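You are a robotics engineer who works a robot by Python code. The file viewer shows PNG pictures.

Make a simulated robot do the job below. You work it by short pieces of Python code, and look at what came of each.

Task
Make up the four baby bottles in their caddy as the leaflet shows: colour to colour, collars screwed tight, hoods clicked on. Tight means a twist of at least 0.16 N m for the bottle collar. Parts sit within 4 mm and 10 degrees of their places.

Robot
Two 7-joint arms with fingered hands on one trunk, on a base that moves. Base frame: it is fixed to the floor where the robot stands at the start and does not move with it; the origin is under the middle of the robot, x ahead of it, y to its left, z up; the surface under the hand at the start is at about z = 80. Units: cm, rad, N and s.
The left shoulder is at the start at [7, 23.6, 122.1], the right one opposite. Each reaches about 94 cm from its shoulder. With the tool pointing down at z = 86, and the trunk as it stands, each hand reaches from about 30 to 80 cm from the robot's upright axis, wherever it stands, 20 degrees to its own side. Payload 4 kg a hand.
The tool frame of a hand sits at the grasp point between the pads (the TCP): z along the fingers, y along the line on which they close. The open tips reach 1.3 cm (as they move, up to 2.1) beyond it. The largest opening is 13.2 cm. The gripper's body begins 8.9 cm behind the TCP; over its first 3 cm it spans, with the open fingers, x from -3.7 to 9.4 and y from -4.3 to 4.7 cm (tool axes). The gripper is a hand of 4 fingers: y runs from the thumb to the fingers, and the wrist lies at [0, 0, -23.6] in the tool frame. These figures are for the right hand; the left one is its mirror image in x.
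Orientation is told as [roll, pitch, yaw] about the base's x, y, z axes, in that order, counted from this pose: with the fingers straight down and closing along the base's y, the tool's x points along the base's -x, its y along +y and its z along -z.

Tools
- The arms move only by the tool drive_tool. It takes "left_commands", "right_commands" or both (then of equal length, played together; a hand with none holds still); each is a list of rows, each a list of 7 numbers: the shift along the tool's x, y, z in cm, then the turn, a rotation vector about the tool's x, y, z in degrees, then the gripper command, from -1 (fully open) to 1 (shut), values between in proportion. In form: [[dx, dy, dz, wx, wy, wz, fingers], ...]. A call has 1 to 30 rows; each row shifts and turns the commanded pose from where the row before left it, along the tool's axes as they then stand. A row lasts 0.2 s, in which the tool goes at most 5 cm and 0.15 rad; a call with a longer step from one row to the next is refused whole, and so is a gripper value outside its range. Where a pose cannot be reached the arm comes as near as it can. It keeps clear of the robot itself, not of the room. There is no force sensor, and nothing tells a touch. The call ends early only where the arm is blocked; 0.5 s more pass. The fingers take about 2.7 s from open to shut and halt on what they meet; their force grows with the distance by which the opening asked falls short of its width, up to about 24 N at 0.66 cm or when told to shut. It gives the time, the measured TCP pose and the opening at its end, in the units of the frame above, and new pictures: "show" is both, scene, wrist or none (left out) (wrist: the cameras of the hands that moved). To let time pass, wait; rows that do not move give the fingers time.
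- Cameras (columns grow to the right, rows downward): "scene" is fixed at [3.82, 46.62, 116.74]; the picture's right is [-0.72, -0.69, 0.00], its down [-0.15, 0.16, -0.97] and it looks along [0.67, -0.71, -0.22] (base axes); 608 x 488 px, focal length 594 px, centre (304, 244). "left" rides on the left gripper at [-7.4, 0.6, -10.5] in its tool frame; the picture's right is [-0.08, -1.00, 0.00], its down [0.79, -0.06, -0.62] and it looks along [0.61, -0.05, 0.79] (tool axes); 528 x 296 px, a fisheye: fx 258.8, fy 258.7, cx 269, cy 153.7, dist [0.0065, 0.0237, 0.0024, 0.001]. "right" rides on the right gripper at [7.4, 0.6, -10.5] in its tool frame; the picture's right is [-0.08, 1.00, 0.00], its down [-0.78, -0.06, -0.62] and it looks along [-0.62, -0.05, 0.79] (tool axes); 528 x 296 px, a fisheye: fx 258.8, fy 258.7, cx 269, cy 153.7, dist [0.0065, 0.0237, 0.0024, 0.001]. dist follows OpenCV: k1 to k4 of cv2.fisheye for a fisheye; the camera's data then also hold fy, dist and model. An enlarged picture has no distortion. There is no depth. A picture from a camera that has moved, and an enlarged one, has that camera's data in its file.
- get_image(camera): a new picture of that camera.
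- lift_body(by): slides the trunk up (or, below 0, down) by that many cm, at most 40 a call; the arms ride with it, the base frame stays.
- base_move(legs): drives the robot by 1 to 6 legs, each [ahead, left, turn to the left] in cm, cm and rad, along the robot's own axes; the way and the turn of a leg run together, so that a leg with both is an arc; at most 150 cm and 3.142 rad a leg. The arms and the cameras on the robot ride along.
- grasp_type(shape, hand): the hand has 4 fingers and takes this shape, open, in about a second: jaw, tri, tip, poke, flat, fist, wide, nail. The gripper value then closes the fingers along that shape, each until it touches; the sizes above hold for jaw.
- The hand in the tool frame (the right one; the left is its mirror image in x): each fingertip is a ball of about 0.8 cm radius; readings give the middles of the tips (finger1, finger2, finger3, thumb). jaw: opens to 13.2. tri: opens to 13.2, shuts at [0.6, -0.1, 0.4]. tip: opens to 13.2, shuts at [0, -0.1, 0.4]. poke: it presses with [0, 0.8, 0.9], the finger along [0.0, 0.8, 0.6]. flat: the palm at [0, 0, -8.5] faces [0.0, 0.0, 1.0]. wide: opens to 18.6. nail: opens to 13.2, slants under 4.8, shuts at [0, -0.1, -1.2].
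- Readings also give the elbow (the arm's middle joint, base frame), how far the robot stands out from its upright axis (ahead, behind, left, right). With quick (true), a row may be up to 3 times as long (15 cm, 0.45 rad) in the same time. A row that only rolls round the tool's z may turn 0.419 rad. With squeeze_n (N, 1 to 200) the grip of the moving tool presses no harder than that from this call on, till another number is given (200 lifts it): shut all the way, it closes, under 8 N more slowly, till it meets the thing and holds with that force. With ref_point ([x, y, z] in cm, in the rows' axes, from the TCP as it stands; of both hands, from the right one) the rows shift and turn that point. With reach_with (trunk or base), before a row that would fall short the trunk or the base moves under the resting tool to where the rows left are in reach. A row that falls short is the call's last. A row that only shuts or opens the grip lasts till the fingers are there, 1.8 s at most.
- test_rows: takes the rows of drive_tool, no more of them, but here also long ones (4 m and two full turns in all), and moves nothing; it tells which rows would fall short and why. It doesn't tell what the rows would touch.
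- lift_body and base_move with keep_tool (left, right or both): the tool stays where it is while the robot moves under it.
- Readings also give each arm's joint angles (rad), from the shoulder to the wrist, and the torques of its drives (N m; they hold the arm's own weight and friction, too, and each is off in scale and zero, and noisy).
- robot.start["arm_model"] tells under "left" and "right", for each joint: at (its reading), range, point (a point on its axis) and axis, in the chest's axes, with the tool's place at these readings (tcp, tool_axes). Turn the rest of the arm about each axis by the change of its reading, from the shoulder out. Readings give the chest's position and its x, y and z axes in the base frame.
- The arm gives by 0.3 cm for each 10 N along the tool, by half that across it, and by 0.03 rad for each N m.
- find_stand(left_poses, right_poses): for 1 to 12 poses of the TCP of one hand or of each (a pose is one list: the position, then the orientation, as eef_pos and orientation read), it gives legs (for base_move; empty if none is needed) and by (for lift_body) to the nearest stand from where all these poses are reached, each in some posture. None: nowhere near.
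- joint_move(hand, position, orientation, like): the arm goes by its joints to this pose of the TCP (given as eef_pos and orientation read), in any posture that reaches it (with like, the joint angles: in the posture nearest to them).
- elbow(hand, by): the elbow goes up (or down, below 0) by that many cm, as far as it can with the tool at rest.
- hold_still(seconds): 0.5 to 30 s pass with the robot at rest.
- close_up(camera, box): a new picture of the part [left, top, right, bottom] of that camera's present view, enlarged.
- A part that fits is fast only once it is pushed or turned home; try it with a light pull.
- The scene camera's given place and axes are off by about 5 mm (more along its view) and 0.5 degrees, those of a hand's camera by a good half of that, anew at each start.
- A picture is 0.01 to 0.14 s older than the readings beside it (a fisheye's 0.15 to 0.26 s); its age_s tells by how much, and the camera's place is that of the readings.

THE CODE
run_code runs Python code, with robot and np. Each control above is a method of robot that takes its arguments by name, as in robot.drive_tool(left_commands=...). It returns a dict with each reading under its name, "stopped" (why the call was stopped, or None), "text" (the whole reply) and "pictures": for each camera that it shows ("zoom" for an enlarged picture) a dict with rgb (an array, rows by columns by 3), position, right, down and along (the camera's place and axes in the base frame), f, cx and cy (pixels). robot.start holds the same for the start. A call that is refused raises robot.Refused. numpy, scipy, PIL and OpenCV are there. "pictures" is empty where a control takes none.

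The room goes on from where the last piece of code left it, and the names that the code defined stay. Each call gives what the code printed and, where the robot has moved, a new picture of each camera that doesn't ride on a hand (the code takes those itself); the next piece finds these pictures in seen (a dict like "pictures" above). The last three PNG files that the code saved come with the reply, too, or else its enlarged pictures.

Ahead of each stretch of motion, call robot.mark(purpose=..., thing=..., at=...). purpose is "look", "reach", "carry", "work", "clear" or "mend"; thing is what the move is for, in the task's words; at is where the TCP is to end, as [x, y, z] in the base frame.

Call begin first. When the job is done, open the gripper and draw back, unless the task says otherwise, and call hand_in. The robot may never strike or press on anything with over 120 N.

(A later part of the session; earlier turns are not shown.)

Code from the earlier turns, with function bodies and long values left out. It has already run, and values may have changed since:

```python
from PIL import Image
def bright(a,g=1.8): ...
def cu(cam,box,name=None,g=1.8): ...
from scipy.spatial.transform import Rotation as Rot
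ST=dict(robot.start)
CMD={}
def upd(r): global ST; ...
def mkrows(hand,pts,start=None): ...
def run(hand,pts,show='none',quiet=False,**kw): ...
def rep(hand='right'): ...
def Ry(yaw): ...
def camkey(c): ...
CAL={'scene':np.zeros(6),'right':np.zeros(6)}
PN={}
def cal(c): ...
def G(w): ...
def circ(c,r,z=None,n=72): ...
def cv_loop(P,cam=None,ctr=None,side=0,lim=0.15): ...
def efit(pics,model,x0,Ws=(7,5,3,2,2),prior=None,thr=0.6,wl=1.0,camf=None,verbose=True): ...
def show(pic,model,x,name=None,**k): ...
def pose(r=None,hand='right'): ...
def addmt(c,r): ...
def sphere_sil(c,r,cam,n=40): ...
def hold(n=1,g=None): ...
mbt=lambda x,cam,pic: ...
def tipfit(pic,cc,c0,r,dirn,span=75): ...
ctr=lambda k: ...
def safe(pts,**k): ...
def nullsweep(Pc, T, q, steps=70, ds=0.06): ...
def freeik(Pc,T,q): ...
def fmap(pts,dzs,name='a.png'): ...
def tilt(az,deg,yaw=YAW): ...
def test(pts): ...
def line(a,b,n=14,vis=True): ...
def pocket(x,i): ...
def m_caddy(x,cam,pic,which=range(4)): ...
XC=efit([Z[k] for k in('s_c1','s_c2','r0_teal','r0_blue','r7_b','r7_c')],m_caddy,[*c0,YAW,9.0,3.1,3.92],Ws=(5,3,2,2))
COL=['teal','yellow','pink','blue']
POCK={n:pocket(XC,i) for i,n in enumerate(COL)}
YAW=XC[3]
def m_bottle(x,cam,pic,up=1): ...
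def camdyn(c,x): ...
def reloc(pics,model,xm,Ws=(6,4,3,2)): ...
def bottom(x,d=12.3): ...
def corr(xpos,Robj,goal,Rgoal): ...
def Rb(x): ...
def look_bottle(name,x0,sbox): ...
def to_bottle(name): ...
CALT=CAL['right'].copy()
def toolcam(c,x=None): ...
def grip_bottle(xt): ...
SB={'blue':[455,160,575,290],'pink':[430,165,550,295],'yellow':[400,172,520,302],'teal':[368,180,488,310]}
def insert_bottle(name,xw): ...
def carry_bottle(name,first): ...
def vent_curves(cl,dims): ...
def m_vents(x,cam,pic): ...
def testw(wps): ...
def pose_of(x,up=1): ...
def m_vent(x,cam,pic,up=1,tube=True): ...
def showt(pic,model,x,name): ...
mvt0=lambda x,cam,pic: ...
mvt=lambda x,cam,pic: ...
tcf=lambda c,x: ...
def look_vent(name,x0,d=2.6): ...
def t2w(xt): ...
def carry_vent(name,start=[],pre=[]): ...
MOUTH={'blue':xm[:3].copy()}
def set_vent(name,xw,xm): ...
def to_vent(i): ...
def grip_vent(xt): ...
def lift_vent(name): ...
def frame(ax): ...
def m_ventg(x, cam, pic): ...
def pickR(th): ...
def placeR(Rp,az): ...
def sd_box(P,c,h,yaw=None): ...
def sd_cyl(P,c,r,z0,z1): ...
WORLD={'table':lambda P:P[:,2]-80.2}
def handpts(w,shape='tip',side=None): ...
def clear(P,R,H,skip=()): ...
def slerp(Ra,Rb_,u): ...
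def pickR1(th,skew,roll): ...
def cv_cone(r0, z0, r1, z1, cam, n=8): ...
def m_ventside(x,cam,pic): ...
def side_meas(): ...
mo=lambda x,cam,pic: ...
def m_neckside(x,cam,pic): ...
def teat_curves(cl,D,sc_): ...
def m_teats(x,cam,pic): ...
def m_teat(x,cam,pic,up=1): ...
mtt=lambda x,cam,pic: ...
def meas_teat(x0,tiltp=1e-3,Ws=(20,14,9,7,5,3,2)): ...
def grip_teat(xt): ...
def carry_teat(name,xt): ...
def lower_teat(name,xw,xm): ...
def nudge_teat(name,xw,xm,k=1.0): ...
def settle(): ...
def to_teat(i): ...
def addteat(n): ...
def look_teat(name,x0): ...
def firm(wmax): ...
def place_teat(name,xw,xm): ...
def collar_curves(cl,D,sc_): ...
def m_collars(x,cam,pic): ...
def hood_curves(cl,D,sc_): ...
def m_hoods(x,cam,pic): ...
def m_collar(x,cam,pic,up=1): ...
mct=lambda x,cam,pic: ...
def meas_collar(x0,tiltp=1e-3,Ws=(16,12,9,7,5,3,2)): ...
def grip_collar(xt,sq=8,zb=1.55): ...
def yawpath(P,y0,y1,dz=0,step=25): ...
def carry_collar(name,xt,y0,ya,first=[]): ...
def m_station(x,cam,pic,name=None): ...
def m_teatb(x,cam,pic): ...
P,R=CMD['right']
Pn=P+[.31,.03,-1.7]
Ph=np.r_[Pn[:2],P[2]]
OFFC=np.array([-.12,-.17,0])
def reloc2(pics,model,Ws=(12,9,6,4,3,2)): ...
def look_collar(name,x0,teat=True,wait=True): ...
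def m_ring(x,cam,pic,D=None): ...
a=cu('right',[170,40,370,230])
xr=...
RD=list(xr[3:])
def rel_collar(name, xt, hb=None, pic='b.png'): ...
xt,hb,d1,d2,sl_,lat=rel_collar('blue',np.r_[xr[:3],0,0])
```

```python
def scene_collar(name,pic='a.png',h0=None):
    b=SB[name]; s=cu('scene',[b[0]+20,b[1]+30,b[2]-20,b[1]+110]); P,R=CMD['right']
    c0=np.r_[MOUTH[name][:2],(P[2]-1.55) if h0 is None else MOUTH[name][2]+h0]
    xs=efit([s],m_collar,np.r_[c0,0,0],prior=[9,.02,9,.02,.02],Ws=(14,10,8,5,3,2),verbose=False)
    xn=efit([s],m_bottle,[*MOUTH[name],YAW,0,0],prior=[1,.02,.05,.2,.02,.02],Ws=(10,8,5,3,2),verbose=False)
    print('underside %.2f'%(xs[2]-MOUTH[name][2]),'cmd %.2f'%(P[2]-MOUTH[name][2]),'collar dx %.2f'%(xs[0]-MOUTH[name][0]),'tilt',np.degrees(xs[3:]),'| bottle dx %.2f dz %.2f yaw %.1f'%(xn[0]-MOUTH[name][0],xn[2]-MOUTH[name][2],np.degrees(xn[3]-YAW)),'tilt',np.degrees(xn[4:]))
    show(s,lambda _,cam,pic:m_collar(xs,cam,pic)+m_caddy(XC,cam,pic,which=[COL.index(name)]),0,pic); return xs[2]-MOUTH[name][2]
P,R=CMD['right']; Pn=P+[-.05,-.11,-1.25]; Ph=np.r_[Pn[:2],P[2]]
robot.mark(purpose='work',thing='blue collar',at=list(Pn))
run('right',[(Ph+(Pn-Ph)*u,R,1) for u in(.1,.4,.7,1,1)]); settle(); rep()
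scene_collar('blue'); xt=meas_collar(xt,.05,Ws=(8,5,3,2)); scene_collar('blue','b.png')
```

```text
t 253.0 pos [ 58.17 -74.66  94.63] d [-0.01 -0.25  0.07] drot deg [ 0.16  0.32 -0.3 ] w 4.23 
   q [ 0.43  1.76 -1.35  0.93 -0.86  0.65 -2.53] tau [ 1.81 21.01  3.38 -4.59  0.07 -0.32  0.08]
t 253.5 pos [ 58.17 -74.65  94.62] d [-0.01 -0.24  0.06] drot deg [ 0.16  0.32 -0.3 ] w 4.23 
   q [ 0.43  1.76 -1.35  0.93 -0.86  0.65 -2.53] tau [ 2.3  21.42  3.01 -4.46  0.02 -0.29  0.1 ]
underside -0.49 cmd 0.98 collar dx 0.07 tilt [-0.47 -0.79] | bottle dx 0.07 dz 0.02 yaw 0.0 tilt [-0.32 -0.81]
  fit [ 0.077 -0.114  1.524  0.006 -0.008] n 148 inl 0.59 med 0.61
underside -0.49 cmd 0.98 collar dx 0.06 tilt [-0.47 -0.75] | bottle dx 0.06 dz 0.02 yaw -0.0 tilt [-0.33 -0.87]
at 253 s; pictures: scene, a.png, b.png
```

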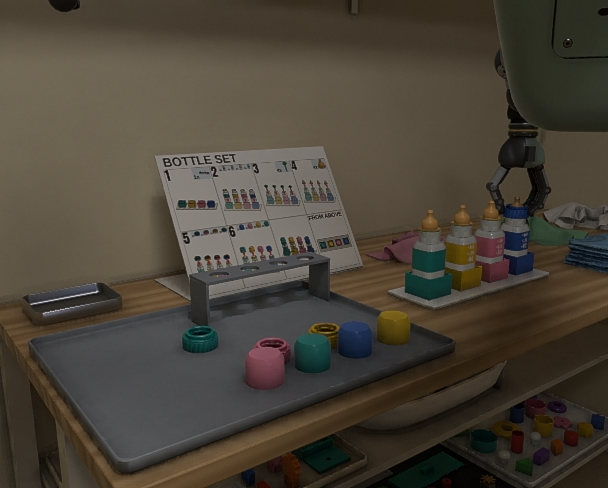

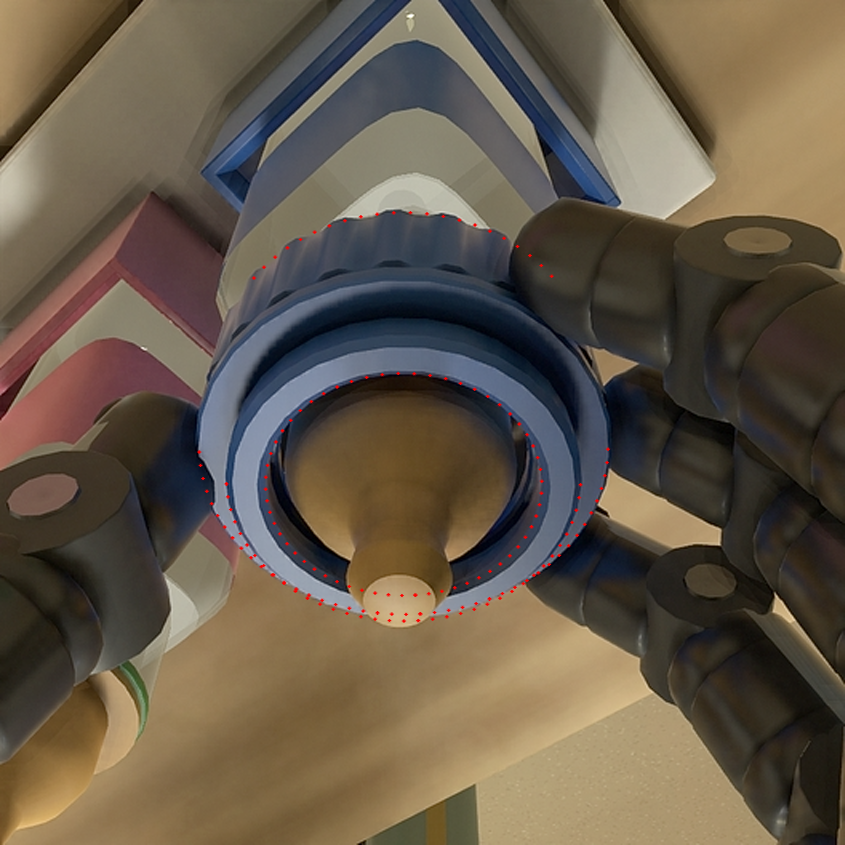

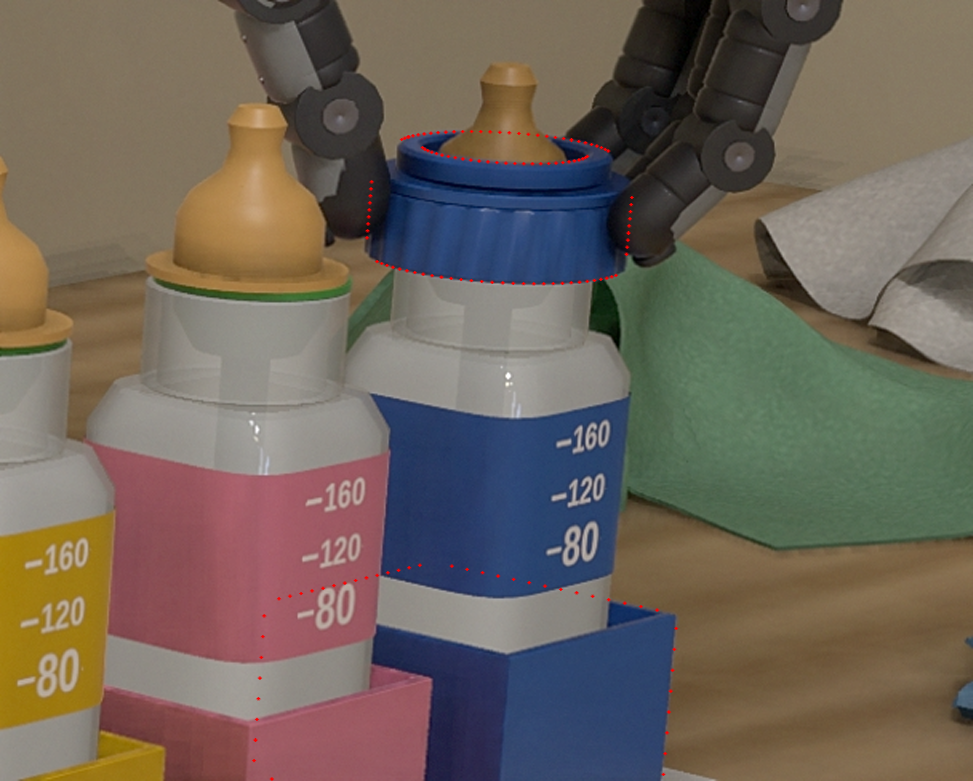

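```python
P,R=CMD['right']; Pn=P+[-.04,.04,-.4]
run('right',[(P+(Pn-P)*u,R,1) for u in(.5,1,1)]); settle(); rep()
scene_collar('blue','b.png'); xt=meas_collar(xt,.05,Ws=(8,5,3,2))
```

```text
t 254.1 pos [ 58.29 -74.33  94.6 ] d [0.15 0.04 0.44] drot deg [ 0.08  0.24 -0.41] w 4.24 
   q [ 0.43  1.76 -1.35  0.93 -0.85  0.65 -2.52] tau [ 1.87 17.59  2.4  -3.68 -0.08 -0.09  0.09]
t 254.6 pos [ 58.31 -74.34  94.6 ] d [0.17 0.03 0.44] drot deg [ 0.16  0.16 -0.41] w 4.24 
   q [ 0.43  1.76 -1.35  0.93 -0.85  0.65 -2.52] tau [ 1.19 18.02  2.6  -2.95 -0.09 -0.22  0.07]
underside -1.09 cmd 0.58 collar dx -0.04 tilt [0.83 0.02] | bottle dx 0.06 dz 0.01 yaw 0.0 tilt [-0.37 -0.78]
  fit [ 0.054 -0.115  1.477  0.003 -0.016] n 131 inl 0.63 med 0.59
at 255 s; pictures: scene, b.png, a.png
```

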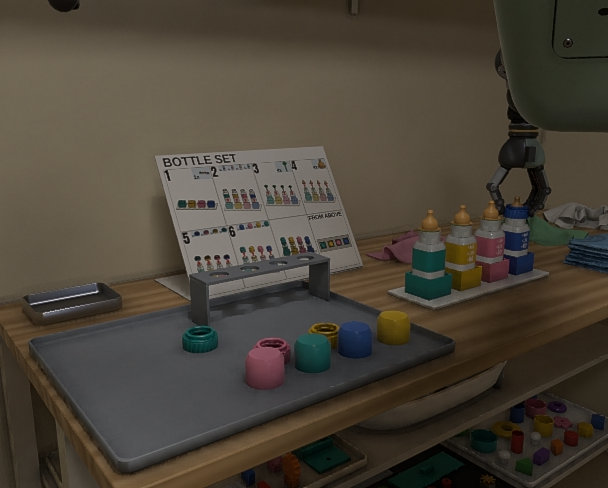

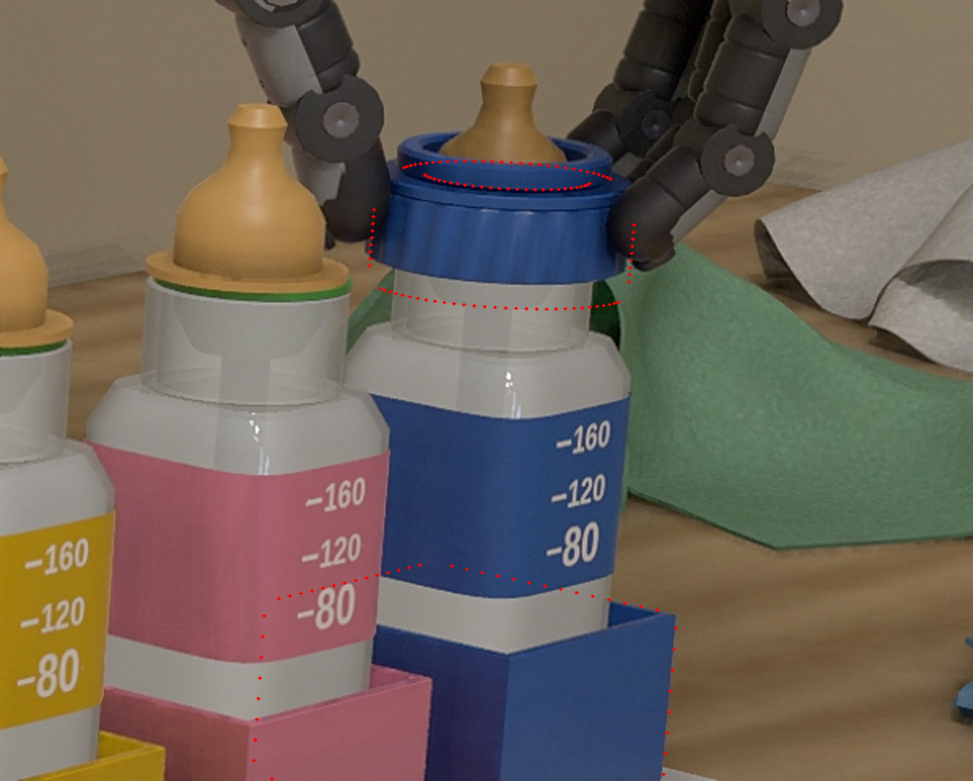

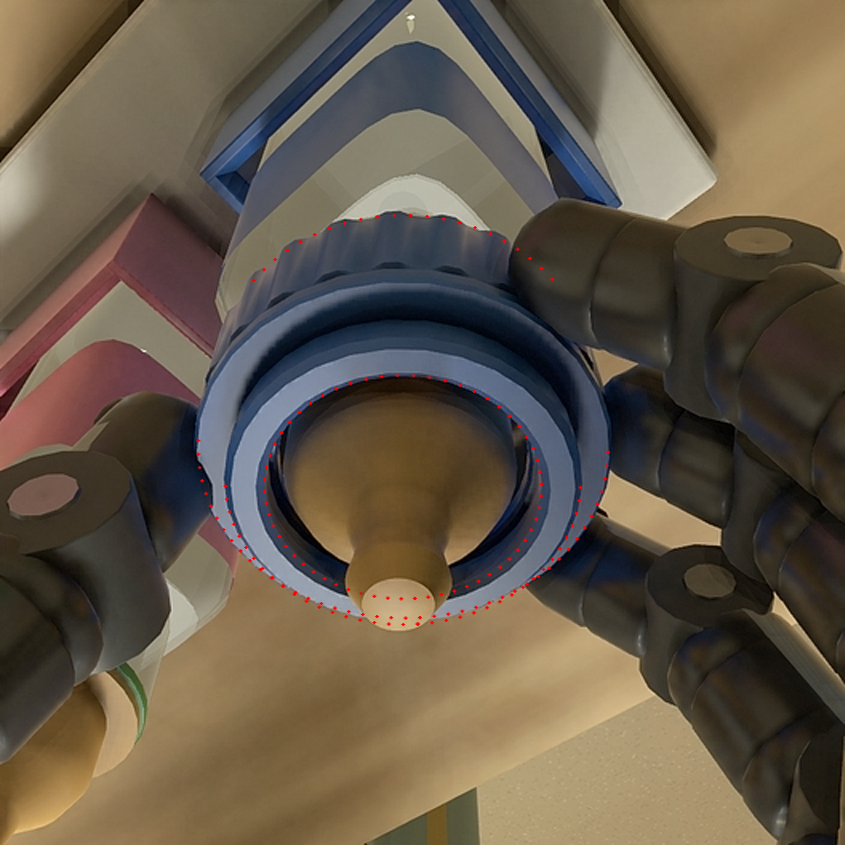

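```python
import inspect
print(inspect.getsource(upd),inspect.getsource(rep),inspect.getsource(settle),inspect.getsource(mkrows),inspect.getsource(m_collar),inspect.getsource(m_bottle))
print(SB)
s0=cu('scene',SB['blue'],'a.png')
w0=robot.get_image(camera='right')['pictures']['right']; Image.fromarray(bright(w0['rgb'],1.6)).resize((1056,592),Image.LANCZOS).save('b.png')
sc=robot.get_image(camera='scene')['pictures']['scene']; Image.fromarray(bright(sc['rgb'],1.6)).resize((1216,976),Image.LANCZOS).save('c.png')
```

```text
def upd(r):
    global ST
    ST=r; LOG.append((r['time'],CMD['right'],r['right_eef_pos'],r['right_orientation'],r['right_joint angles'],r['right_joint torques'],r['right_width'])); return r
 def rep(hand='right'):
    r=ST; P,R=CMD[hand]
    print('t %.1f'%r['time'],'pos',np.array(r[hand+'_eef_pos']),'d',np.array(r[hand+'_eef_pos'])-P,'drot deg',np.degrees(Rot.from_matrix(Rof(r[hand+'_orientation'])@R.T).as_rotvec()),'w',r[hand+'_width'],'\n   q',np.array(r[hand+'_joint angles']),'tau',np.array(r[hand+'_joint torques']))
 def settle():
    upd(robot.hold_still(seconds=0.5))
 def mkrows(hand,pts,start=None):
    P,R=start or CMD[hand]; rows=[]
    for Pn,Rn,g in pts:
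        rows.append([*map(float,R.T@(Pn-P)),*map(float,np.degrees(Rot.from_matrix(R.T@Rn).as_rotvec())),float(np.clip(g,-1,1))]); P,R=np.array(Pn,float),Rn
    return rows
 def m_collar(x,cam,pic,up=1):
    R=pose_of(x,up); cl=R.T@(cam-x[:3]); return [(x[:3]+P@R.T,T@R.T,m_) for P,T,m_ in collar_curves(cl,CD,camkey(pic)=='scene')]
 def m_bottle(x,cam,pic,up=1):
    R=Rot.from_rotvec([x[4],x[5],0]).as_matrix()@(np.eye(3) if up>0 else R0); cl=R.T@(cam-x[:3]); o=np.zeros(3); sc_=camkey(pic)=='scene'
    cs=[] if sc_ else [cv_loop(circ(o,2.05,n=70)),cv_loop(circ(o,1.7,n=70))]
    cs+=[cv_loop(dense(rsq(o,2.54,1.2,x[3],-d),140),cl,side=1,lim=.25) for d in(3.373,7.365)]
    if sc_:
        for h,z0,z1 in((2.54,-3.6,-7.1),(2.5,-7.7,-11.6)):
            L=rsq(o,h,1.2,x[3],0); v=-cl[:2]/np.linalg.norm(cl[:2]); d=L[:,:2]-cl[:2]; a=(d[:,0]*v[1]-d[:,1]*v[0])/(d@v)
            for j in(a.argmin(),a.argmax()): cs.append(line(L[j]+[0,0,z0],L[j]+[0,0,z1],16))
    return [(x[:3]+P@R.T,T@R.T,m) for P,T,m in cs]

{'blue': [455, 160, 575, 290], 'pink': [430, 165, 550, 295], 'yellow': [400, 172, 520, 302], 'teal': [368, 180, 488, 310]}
at 255 s; pictures: a.png, b.png, c.png
```

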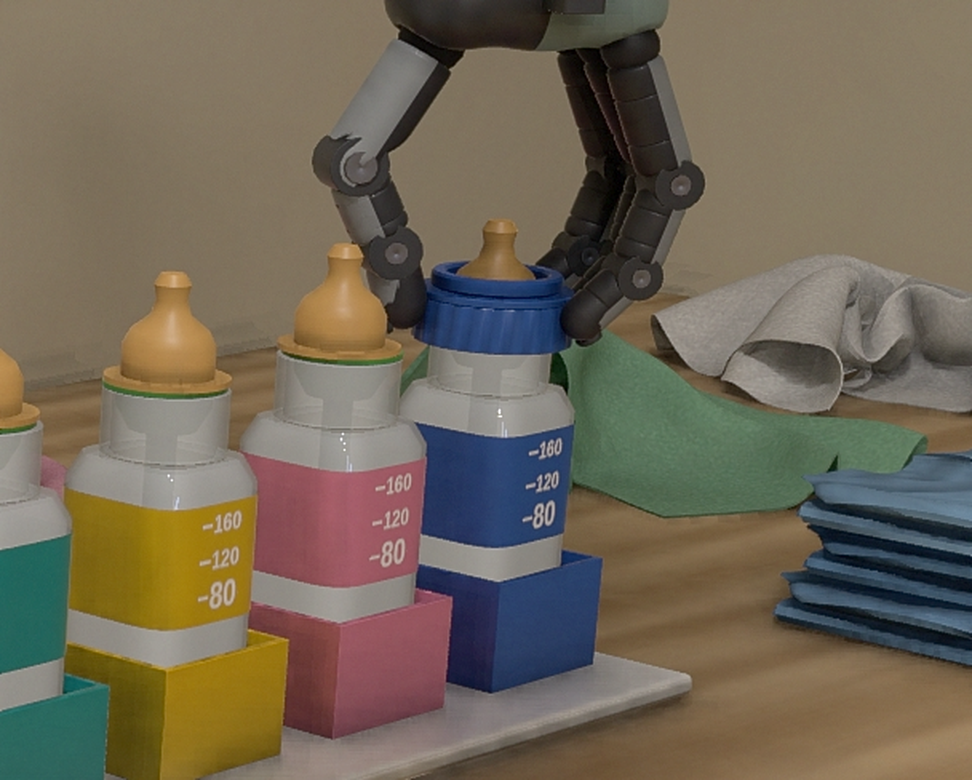

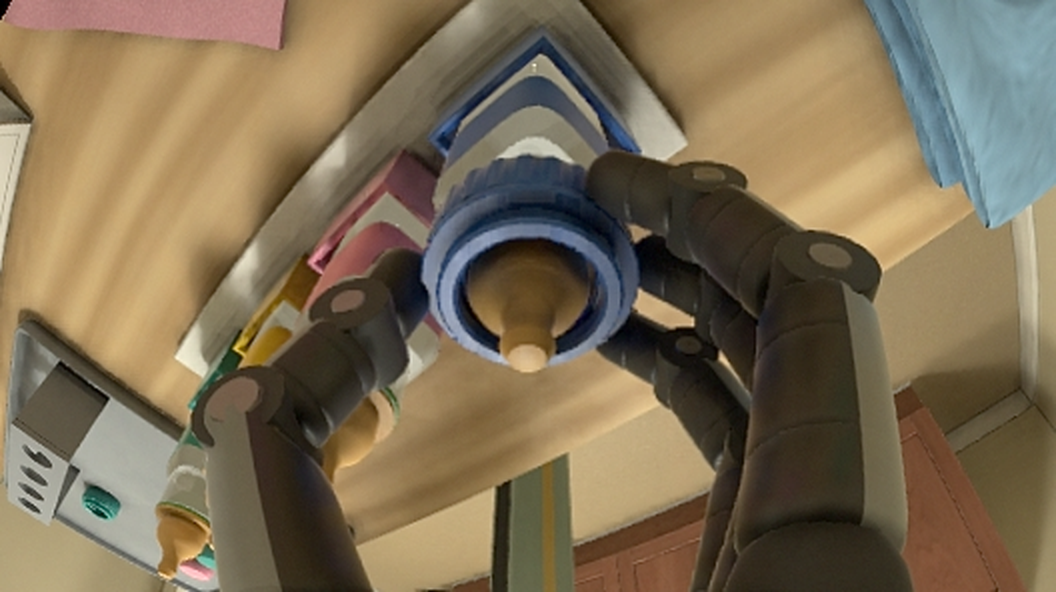

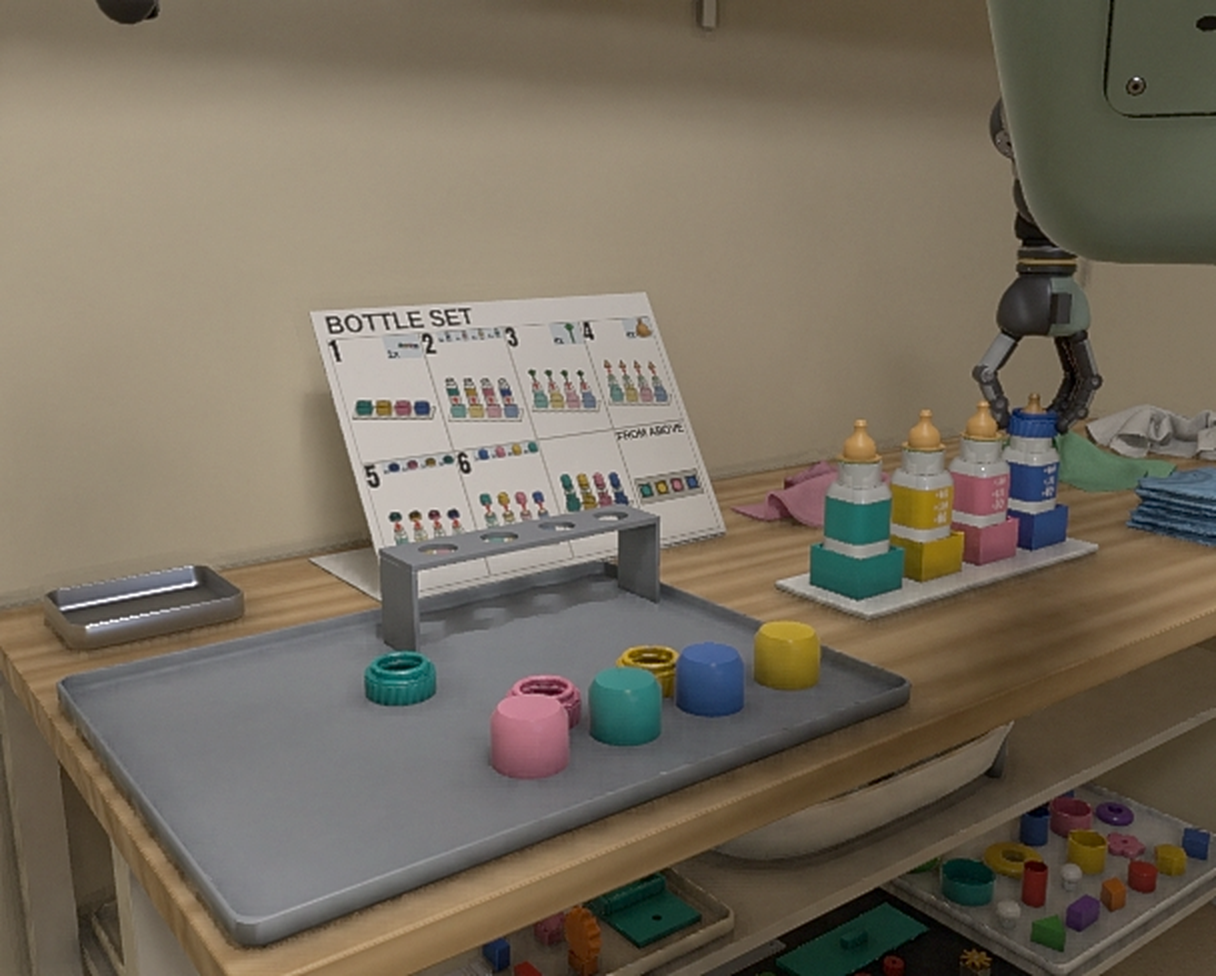

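```python
def yawof(R): return np.degrees(np.arctan2(R[1,1],R[0,1])-np.pi/2)
YC={'y':135.}
def screwpts(dy,dz,xt,step=8.5,g=1):
    P,R=CMD['right']; o=np.r_[xt[:2],0]; C=P+R@o; n=int(np.ceil(abs(dy)/step)); out=[]
    for k in range(1,n+1):
        Rk=Rot.from_rotvec([0,0,np.radians(dy*k/n)]).as_matrix()@R
        out.append((C+[0,0,dz*k/n]-Rk@o,Rk,g))
    return out
def screw(dy,dz,xt,step=8.5,**k):
    r=safe(screwpts(dy,dz,xt,step),**k); YC['y']+=dy; settle()
    print('yaw',YC['y'],'tau7',ST['right_joint torques'][6],'tau2',ST['right_joint torques'][1],'dz %.2f'%(ST['right_eef_pos'][2]-CMD['right'][0][2]),'tips',ST['right_fingertips'])
print(xt)
xt=np.array([.1,-.11,1.5,0,0])
robot.mark(purpose='work',thing='blue collar',at=[58.2,-74.2,94.0])
screw(-90,-.05,xt)
h=scene_collar('blue','b.png',h0=-.55)
xq=meas_collar(xt,.05,Ws=(9,7,5,3,2))
```

```text
[ 0.05 -0.12  1.48  0.   -0.02]
t 257.2 pos [ 58.18 -74.33  94.53] d [-0.1  -0.11  0.42] drot deg [0.04 0.36 0.09] w 4.16 
   q [ 0.74  1.73 -1.5   0.86 -1.03  0.56 -1.11] tau [ 2.81 14.69  4.27 -3.13  0.31 -0.14  0.13]
yaw 45.0 tau7 0.14 tau2 15.1 dz 0.43 tips [[2.29, 2.13, 0.43], [-0.04, 3.22, 0.44], [-2.36, 2.2, 0.42], [0.05, -3.43, 0.31]]
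underside -0.60 cmd 0.53 collar dx 0.09 tilt [ 0.16 -0.01] | bottle dx 0.06 dz 0.01 yaw -3.6 tilt [-0.55 -0.12]
  fit [ 0.12  -0.153  1.457  0.027 -0.012] n 134 inl 0.71 med 0.51
at 258 s; pictures: scene, b.png, a.png
```

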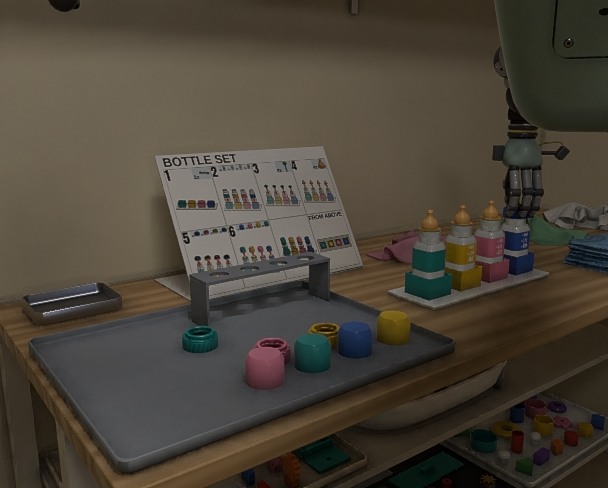

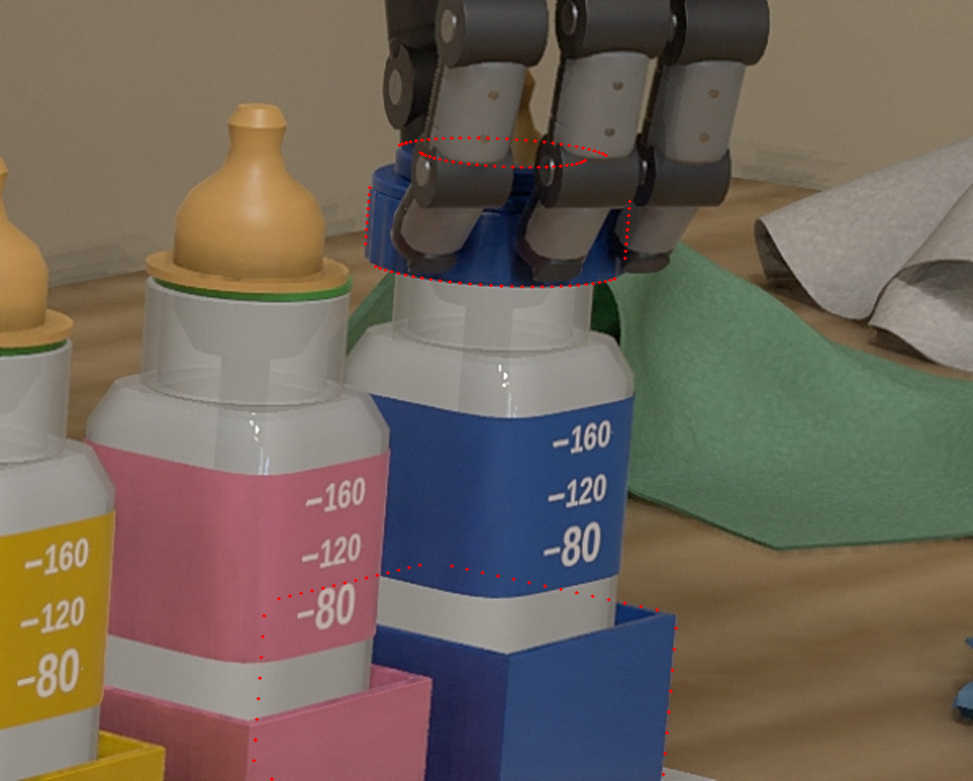

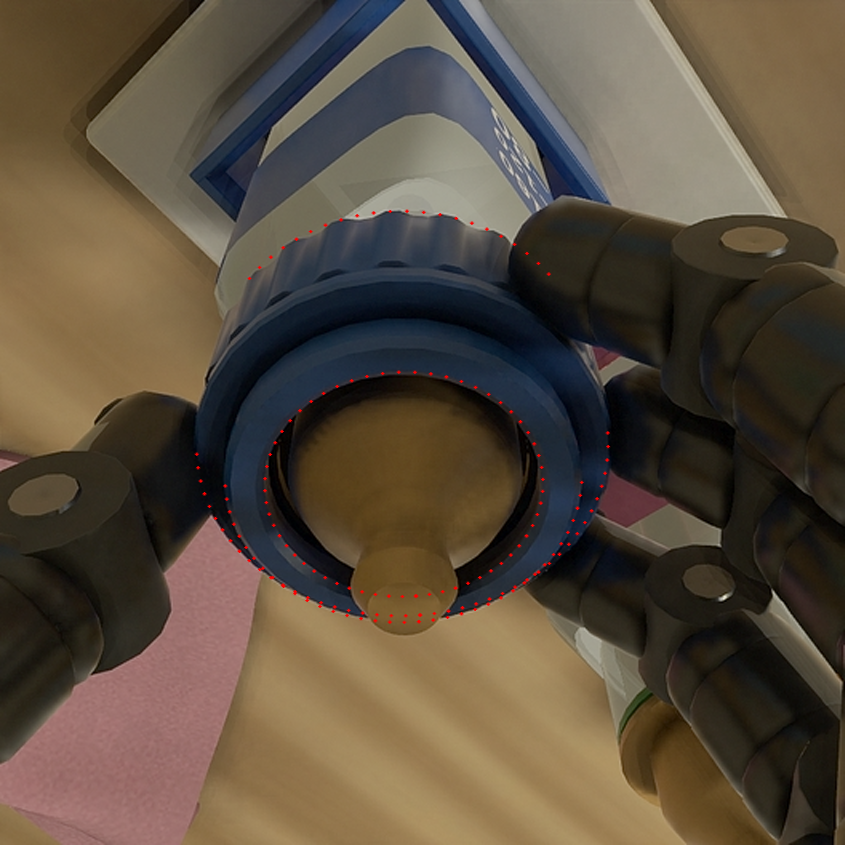

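```python
screw(-90,-.03,xt)
h=scene_collar('blue','b.png',h0=-.68)
xq=meas_collar(xt,.05,Ws=(9,7,5,3,2))
```

```text
t 260.2 pos [ 58.36 -74.28  94.44] d [-0.08  0.08  0.36] drot deg [ 0.45  0.04 -0.09] w 4.15 
   q [ 0.98  1.7  -1.65  0.79 -1.11  0.52  0.37] tau [ 2.48 11.89  3.58 -2.83  0.31 -0.35  0.18]
yaw -45.0 tau7 0.11 tau2 12.01 dz 0.36 tips [[2.3, 2.07, 0.48], [-0.04, 3.22, 0.44], [-2.3, 2.1, 0.55], [0.05, -3.43, 0.31]]
underside -0.64 cmd 0.50 collar dx 0.02 tilt [-0.17 -0.31] | bottle dx 0.03 dz 0.02 yaw -5.5 tilt [-0.27 -0.3 ]
  fit [ 0.064 -0.175  1.464  0.023 -0.029] n 129 inl 0.63 med 0.70
at 261 s; pictures: scene, b.png, a.png
```

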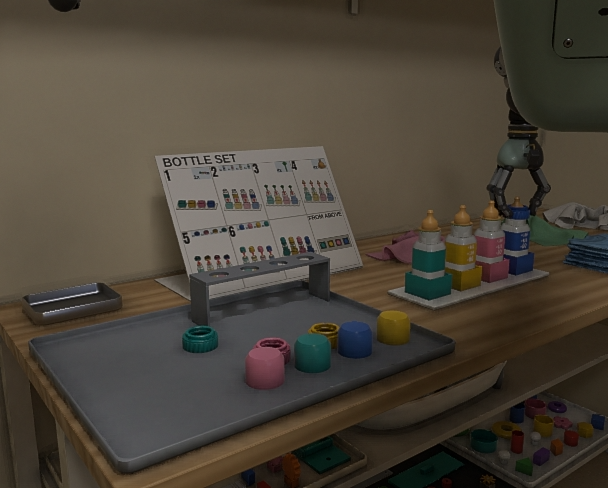

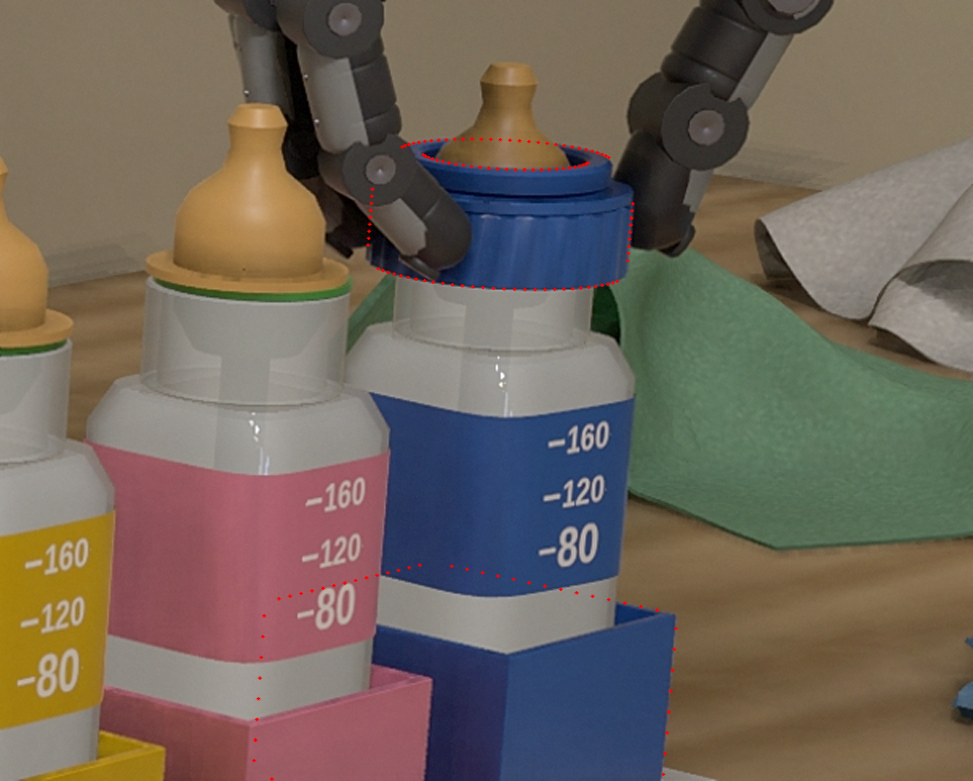

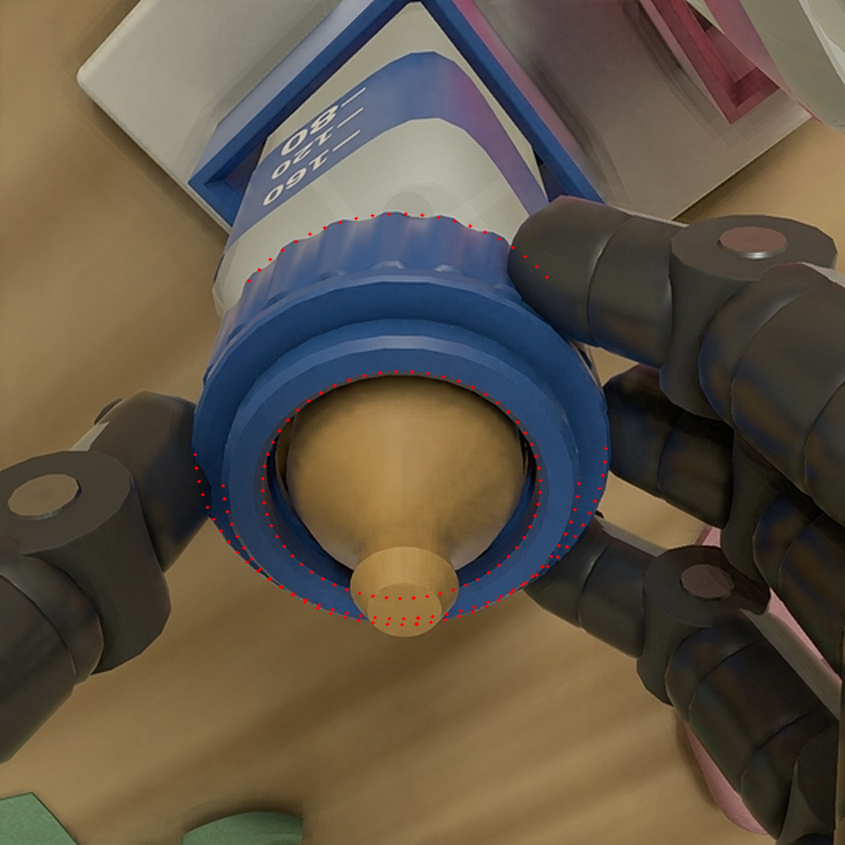

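```python
screw(-90,-.03,xt)
h=scene_collar('blue','b.png',h0=-.72)
xq=meas_collar(xt,.05,Ws=(9,7,5,3,2))
```

```text
t 263.3 pos [ 58.18 -74.53  94.3 ] d [-0.12 -0.02  0.25] drot deg [-0.   -0.24 -0.05] w 4.17 
   q [ 1.18  1.7  -1.78  0.77 -1.16  0.46  1.9 ] tau [ 2.24  8.96  3.41 -2.17 -0.37 -0.26  0.17]
yaw -135.0 tau7 0.1 tau2 8.88 dz 0.25 tips [[2.3, 2.07, 0.48], [-0.04, 3.22, 0.44], [-2.3, 2.1, 0.55], [0.05, -3.43, 0.31]]
underside -0.70 cmd 0.47 collar dx -0.04 tilt [-0.41 -0.41] | bottle dx -0.04 dz 0.03 yaw -8.4 tilt [-0.43 -0.31]
  fit [ 0.063 -0.153  1.473  0.011 -0.017] n 127 inl 0.74 med 0.53
at 264 s; pictures: scene, b.png, a.png
```

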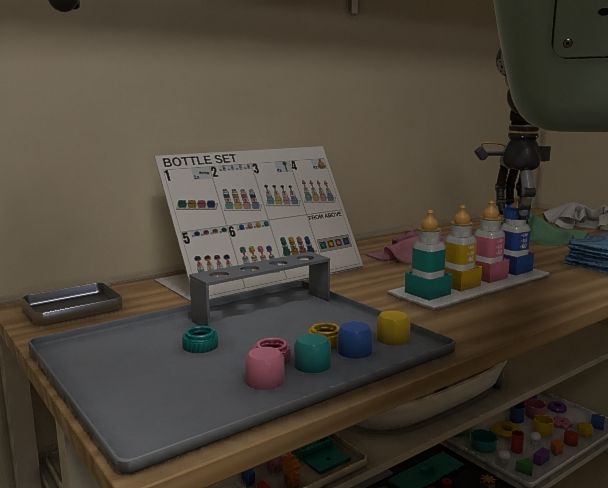

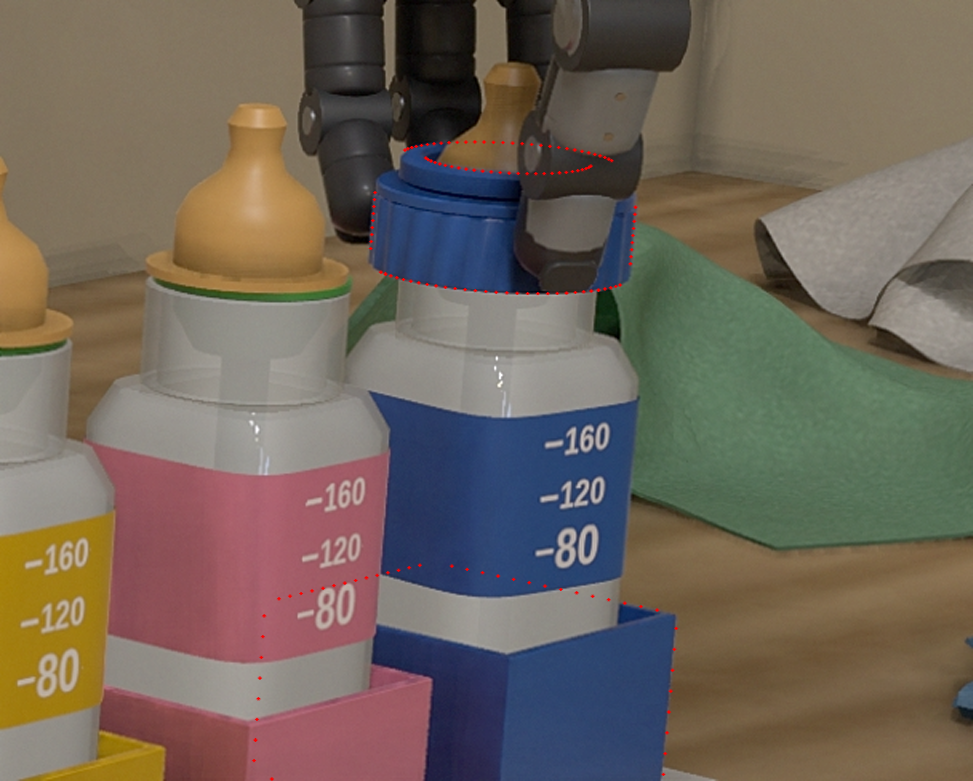

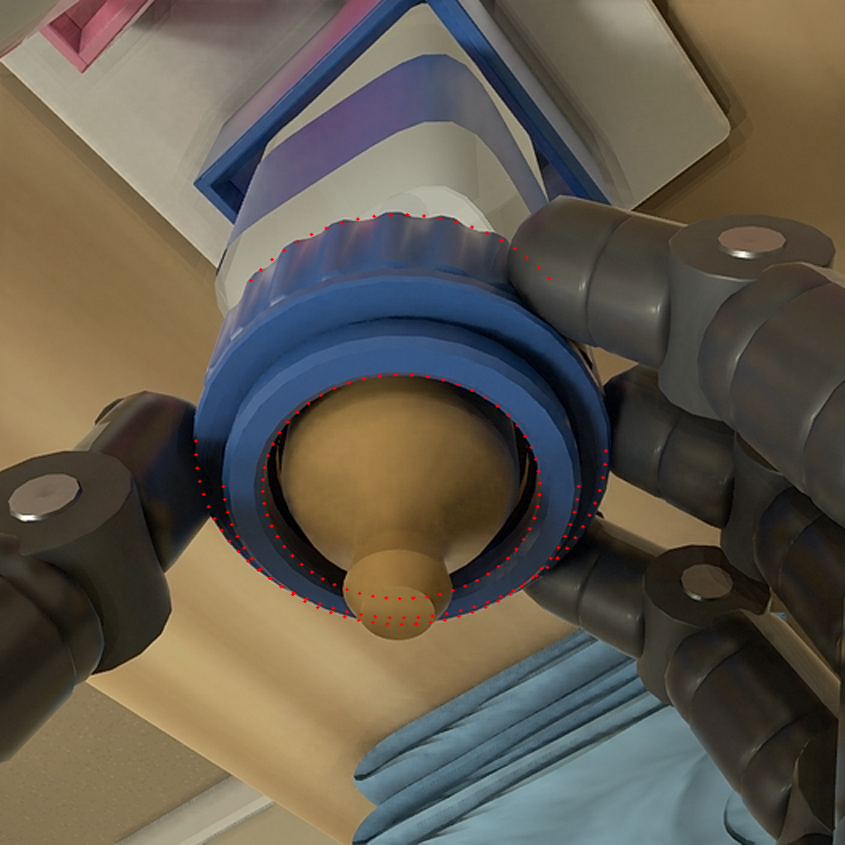

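```python
print(robot.start['arm_model']['right'] if False else [ (j.get('range') if isinstance(j,dict) else None) for j in robot.start['arm_model']['right']['joints']] if 'joints' in robot.start['arm_model']['right'] else robot.start['arm_model']['right'])
for d in(-50,-55,-60,-65,-70): print(d,test(screwpts(d,-.03,xt)))
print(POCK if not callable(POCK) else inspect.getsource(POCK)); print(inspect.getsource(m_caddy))
```

```text
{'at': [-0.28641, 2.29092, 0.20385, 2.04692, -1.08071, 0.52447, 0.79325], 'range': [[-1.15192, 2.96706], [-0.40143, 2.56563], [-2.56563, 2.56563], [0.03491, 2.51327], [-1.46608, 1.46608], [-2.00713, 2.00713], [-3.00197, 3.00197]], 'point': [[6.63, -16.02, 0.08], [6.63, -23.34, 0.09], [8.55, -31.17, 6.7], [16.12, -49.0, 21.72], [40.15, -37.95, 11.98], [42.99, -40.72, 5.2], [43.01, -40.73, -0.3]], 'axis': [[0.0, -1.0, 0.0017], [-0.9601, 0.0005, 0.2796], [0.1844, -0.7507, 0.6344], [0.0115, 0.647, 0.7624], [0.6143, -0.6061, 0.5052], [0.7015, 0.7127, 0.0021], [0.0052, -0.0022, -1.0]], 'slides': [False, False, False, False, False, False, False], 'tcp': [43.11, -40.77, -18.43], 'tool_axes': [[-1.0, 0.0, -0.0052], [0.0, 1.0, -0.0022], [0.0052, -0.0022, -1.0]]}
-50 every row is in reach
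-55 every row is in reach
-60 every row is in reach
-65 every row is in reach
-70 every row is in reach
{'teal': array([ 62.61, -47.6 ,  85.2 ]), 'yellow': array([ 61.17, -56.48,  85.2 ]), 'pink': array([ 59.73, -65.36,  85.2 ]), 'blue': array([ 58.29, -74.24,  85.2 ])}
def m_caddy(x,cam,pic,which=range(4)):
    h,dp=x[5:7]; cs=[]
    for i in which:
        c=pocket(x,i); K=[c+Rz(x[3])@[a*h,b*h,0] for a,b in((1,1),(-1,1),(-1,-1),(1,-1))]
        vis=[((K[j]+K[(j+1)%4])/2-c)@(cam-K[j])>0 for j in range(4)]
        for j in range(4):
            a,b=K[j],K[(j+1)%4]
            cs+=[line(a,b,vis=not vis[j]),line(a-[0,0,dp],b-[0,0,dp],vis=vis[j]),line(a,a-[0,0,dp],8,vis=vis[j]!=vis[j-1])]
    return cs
at 264 s; pictures: scene
```

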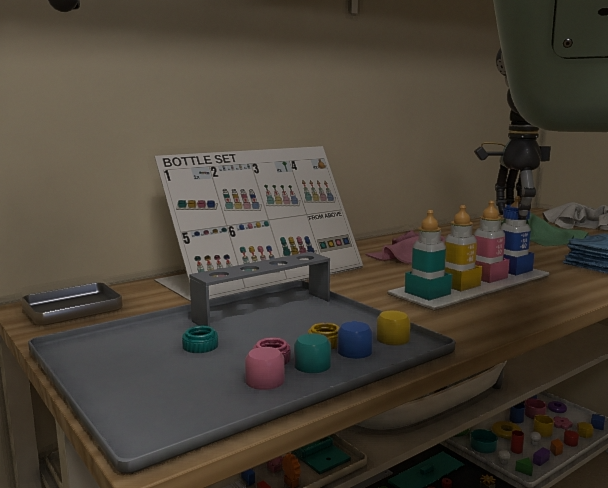

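```python
screw(-55,-.03,xt)
h=scene_collar('blue','b.png',h0=-.75)
xq=meas_collar(xt,.05,Ws=(9,7,5,3,2))
```

```text
t 265.5 pos [ 58.19 -74.49  94.24] d [ 0.02 -0.03  0.22] drot deg [ 0.16 -0.09  0.05] w 4.16 
   q [ 1.29  1.7  -1.85  0.74 -1.19  0.43  2.82] tau [ 2.42  6.55  3.82 -2.56 -0.14 -0.31  0.1 ]
yaw -190.0 tau7 0.12 tau2 7.03 dz 0.22 tips [[2.3, 2.07, 0.48], [-0.04, 3.22, 0.44], [-2.3, 2.1, 0.55], [0.05, -3.43, 0.31]]
underside -0.75 cmd 0.44 collar dx -0.07 tilt [-0.33 -0.25] | bottle dx -0.05 dz 0.03 yaw -8.5 tilt [-0.36 -0.36]
  fit [ 0.091 -0.089  1.456 -0.013 -0.012] n 126 inl 0.65 med 0.56
at 266 s; pictures: scene, b.png, a.png
```

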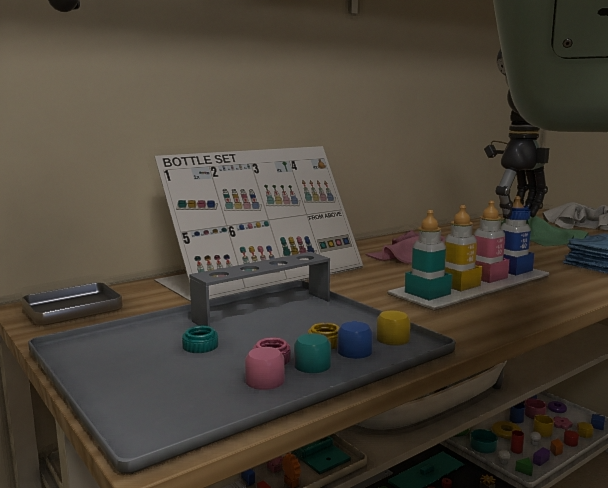

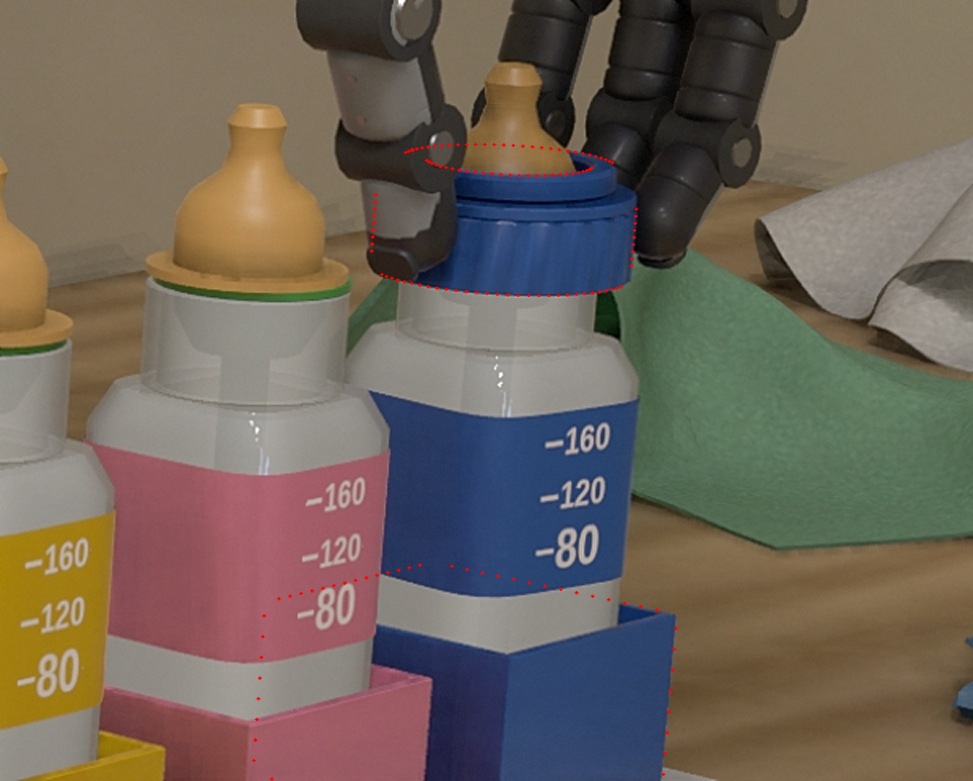

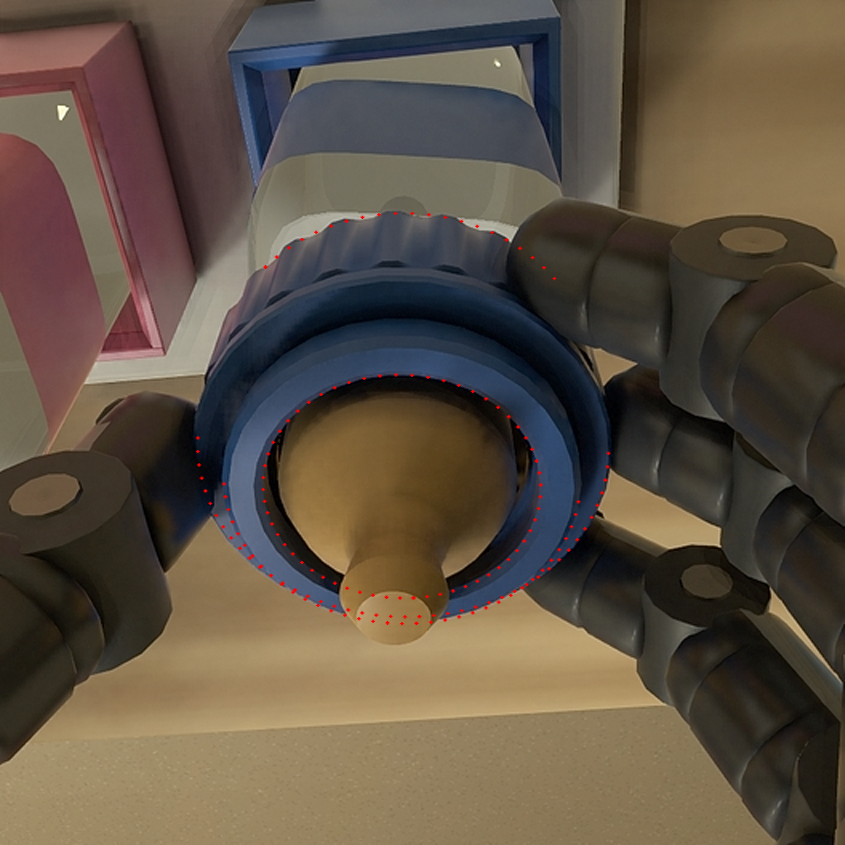

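```python
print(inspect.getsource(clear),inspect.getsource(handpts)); print({k:v for k,v in WORLD.items() if k.startswith('top') or 'bottle' in k})
P,R=CMD['right']; Pc=np.r_[MOUTH['blue'][:2],94.25]
for w in(5.9,6.2,6.5):
    print(w,min(clear(Pc,Ry(np.radians(y)),handpts(w,'jaw',1.6),skip=('top blue','bottle blue'))[0] for y in range(-180,180,6)))
for y1 in(135,145,155):
    pts=[(P+[0,0,.2],R,1)]+yawpath(P+[0,0,.2],-190,y1,step=22); print(y1,test(pts))
```

```text
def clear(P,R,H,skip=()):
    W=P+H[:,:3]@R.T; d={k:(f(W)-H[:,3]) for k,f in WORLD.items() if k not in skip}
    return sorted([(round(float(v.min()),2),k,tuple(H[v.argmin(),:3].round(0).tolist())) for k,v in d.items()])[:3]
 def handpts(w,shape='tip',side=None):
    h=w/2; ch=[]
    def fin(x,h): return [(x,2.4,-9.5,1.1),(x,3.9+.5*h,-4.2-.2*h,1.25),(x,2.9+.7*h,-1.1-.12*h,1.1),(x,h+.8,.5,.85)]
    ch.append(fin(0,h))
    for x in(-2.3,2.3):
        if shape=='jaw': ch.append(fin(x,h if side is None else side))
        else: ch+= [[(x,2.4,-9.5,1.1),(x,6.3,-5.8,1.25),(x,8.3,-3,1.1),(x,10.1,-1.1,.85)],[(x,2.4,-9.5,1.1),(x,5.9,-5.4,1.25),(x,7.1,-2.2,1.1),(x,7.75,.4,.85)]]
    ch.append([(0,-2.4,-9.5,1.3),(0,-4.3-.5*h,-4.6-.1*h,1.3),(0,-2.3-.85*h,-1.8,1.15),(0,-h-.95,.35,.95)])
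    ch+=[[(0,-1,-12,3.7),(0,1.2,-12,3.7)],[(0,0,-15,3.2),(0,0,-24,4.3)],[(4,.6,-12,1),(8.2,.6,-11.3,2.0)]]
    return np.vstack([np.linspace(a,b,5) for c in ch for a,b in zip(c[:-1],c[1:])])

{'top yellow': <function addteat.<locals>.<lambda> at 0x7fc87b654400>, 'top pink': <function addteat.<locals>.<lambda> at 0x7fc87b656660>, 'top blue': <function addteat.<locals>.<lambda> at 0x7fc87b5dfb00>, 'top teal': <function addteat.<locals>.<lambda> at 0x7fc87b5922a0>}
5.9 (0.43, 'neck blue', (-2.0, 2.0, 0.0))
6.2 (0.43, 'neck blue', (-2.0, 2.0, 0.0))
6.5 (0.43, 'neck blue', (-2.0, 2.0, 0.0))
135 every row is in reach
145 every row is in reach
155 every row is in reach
at 266 s; pictures: scene
```

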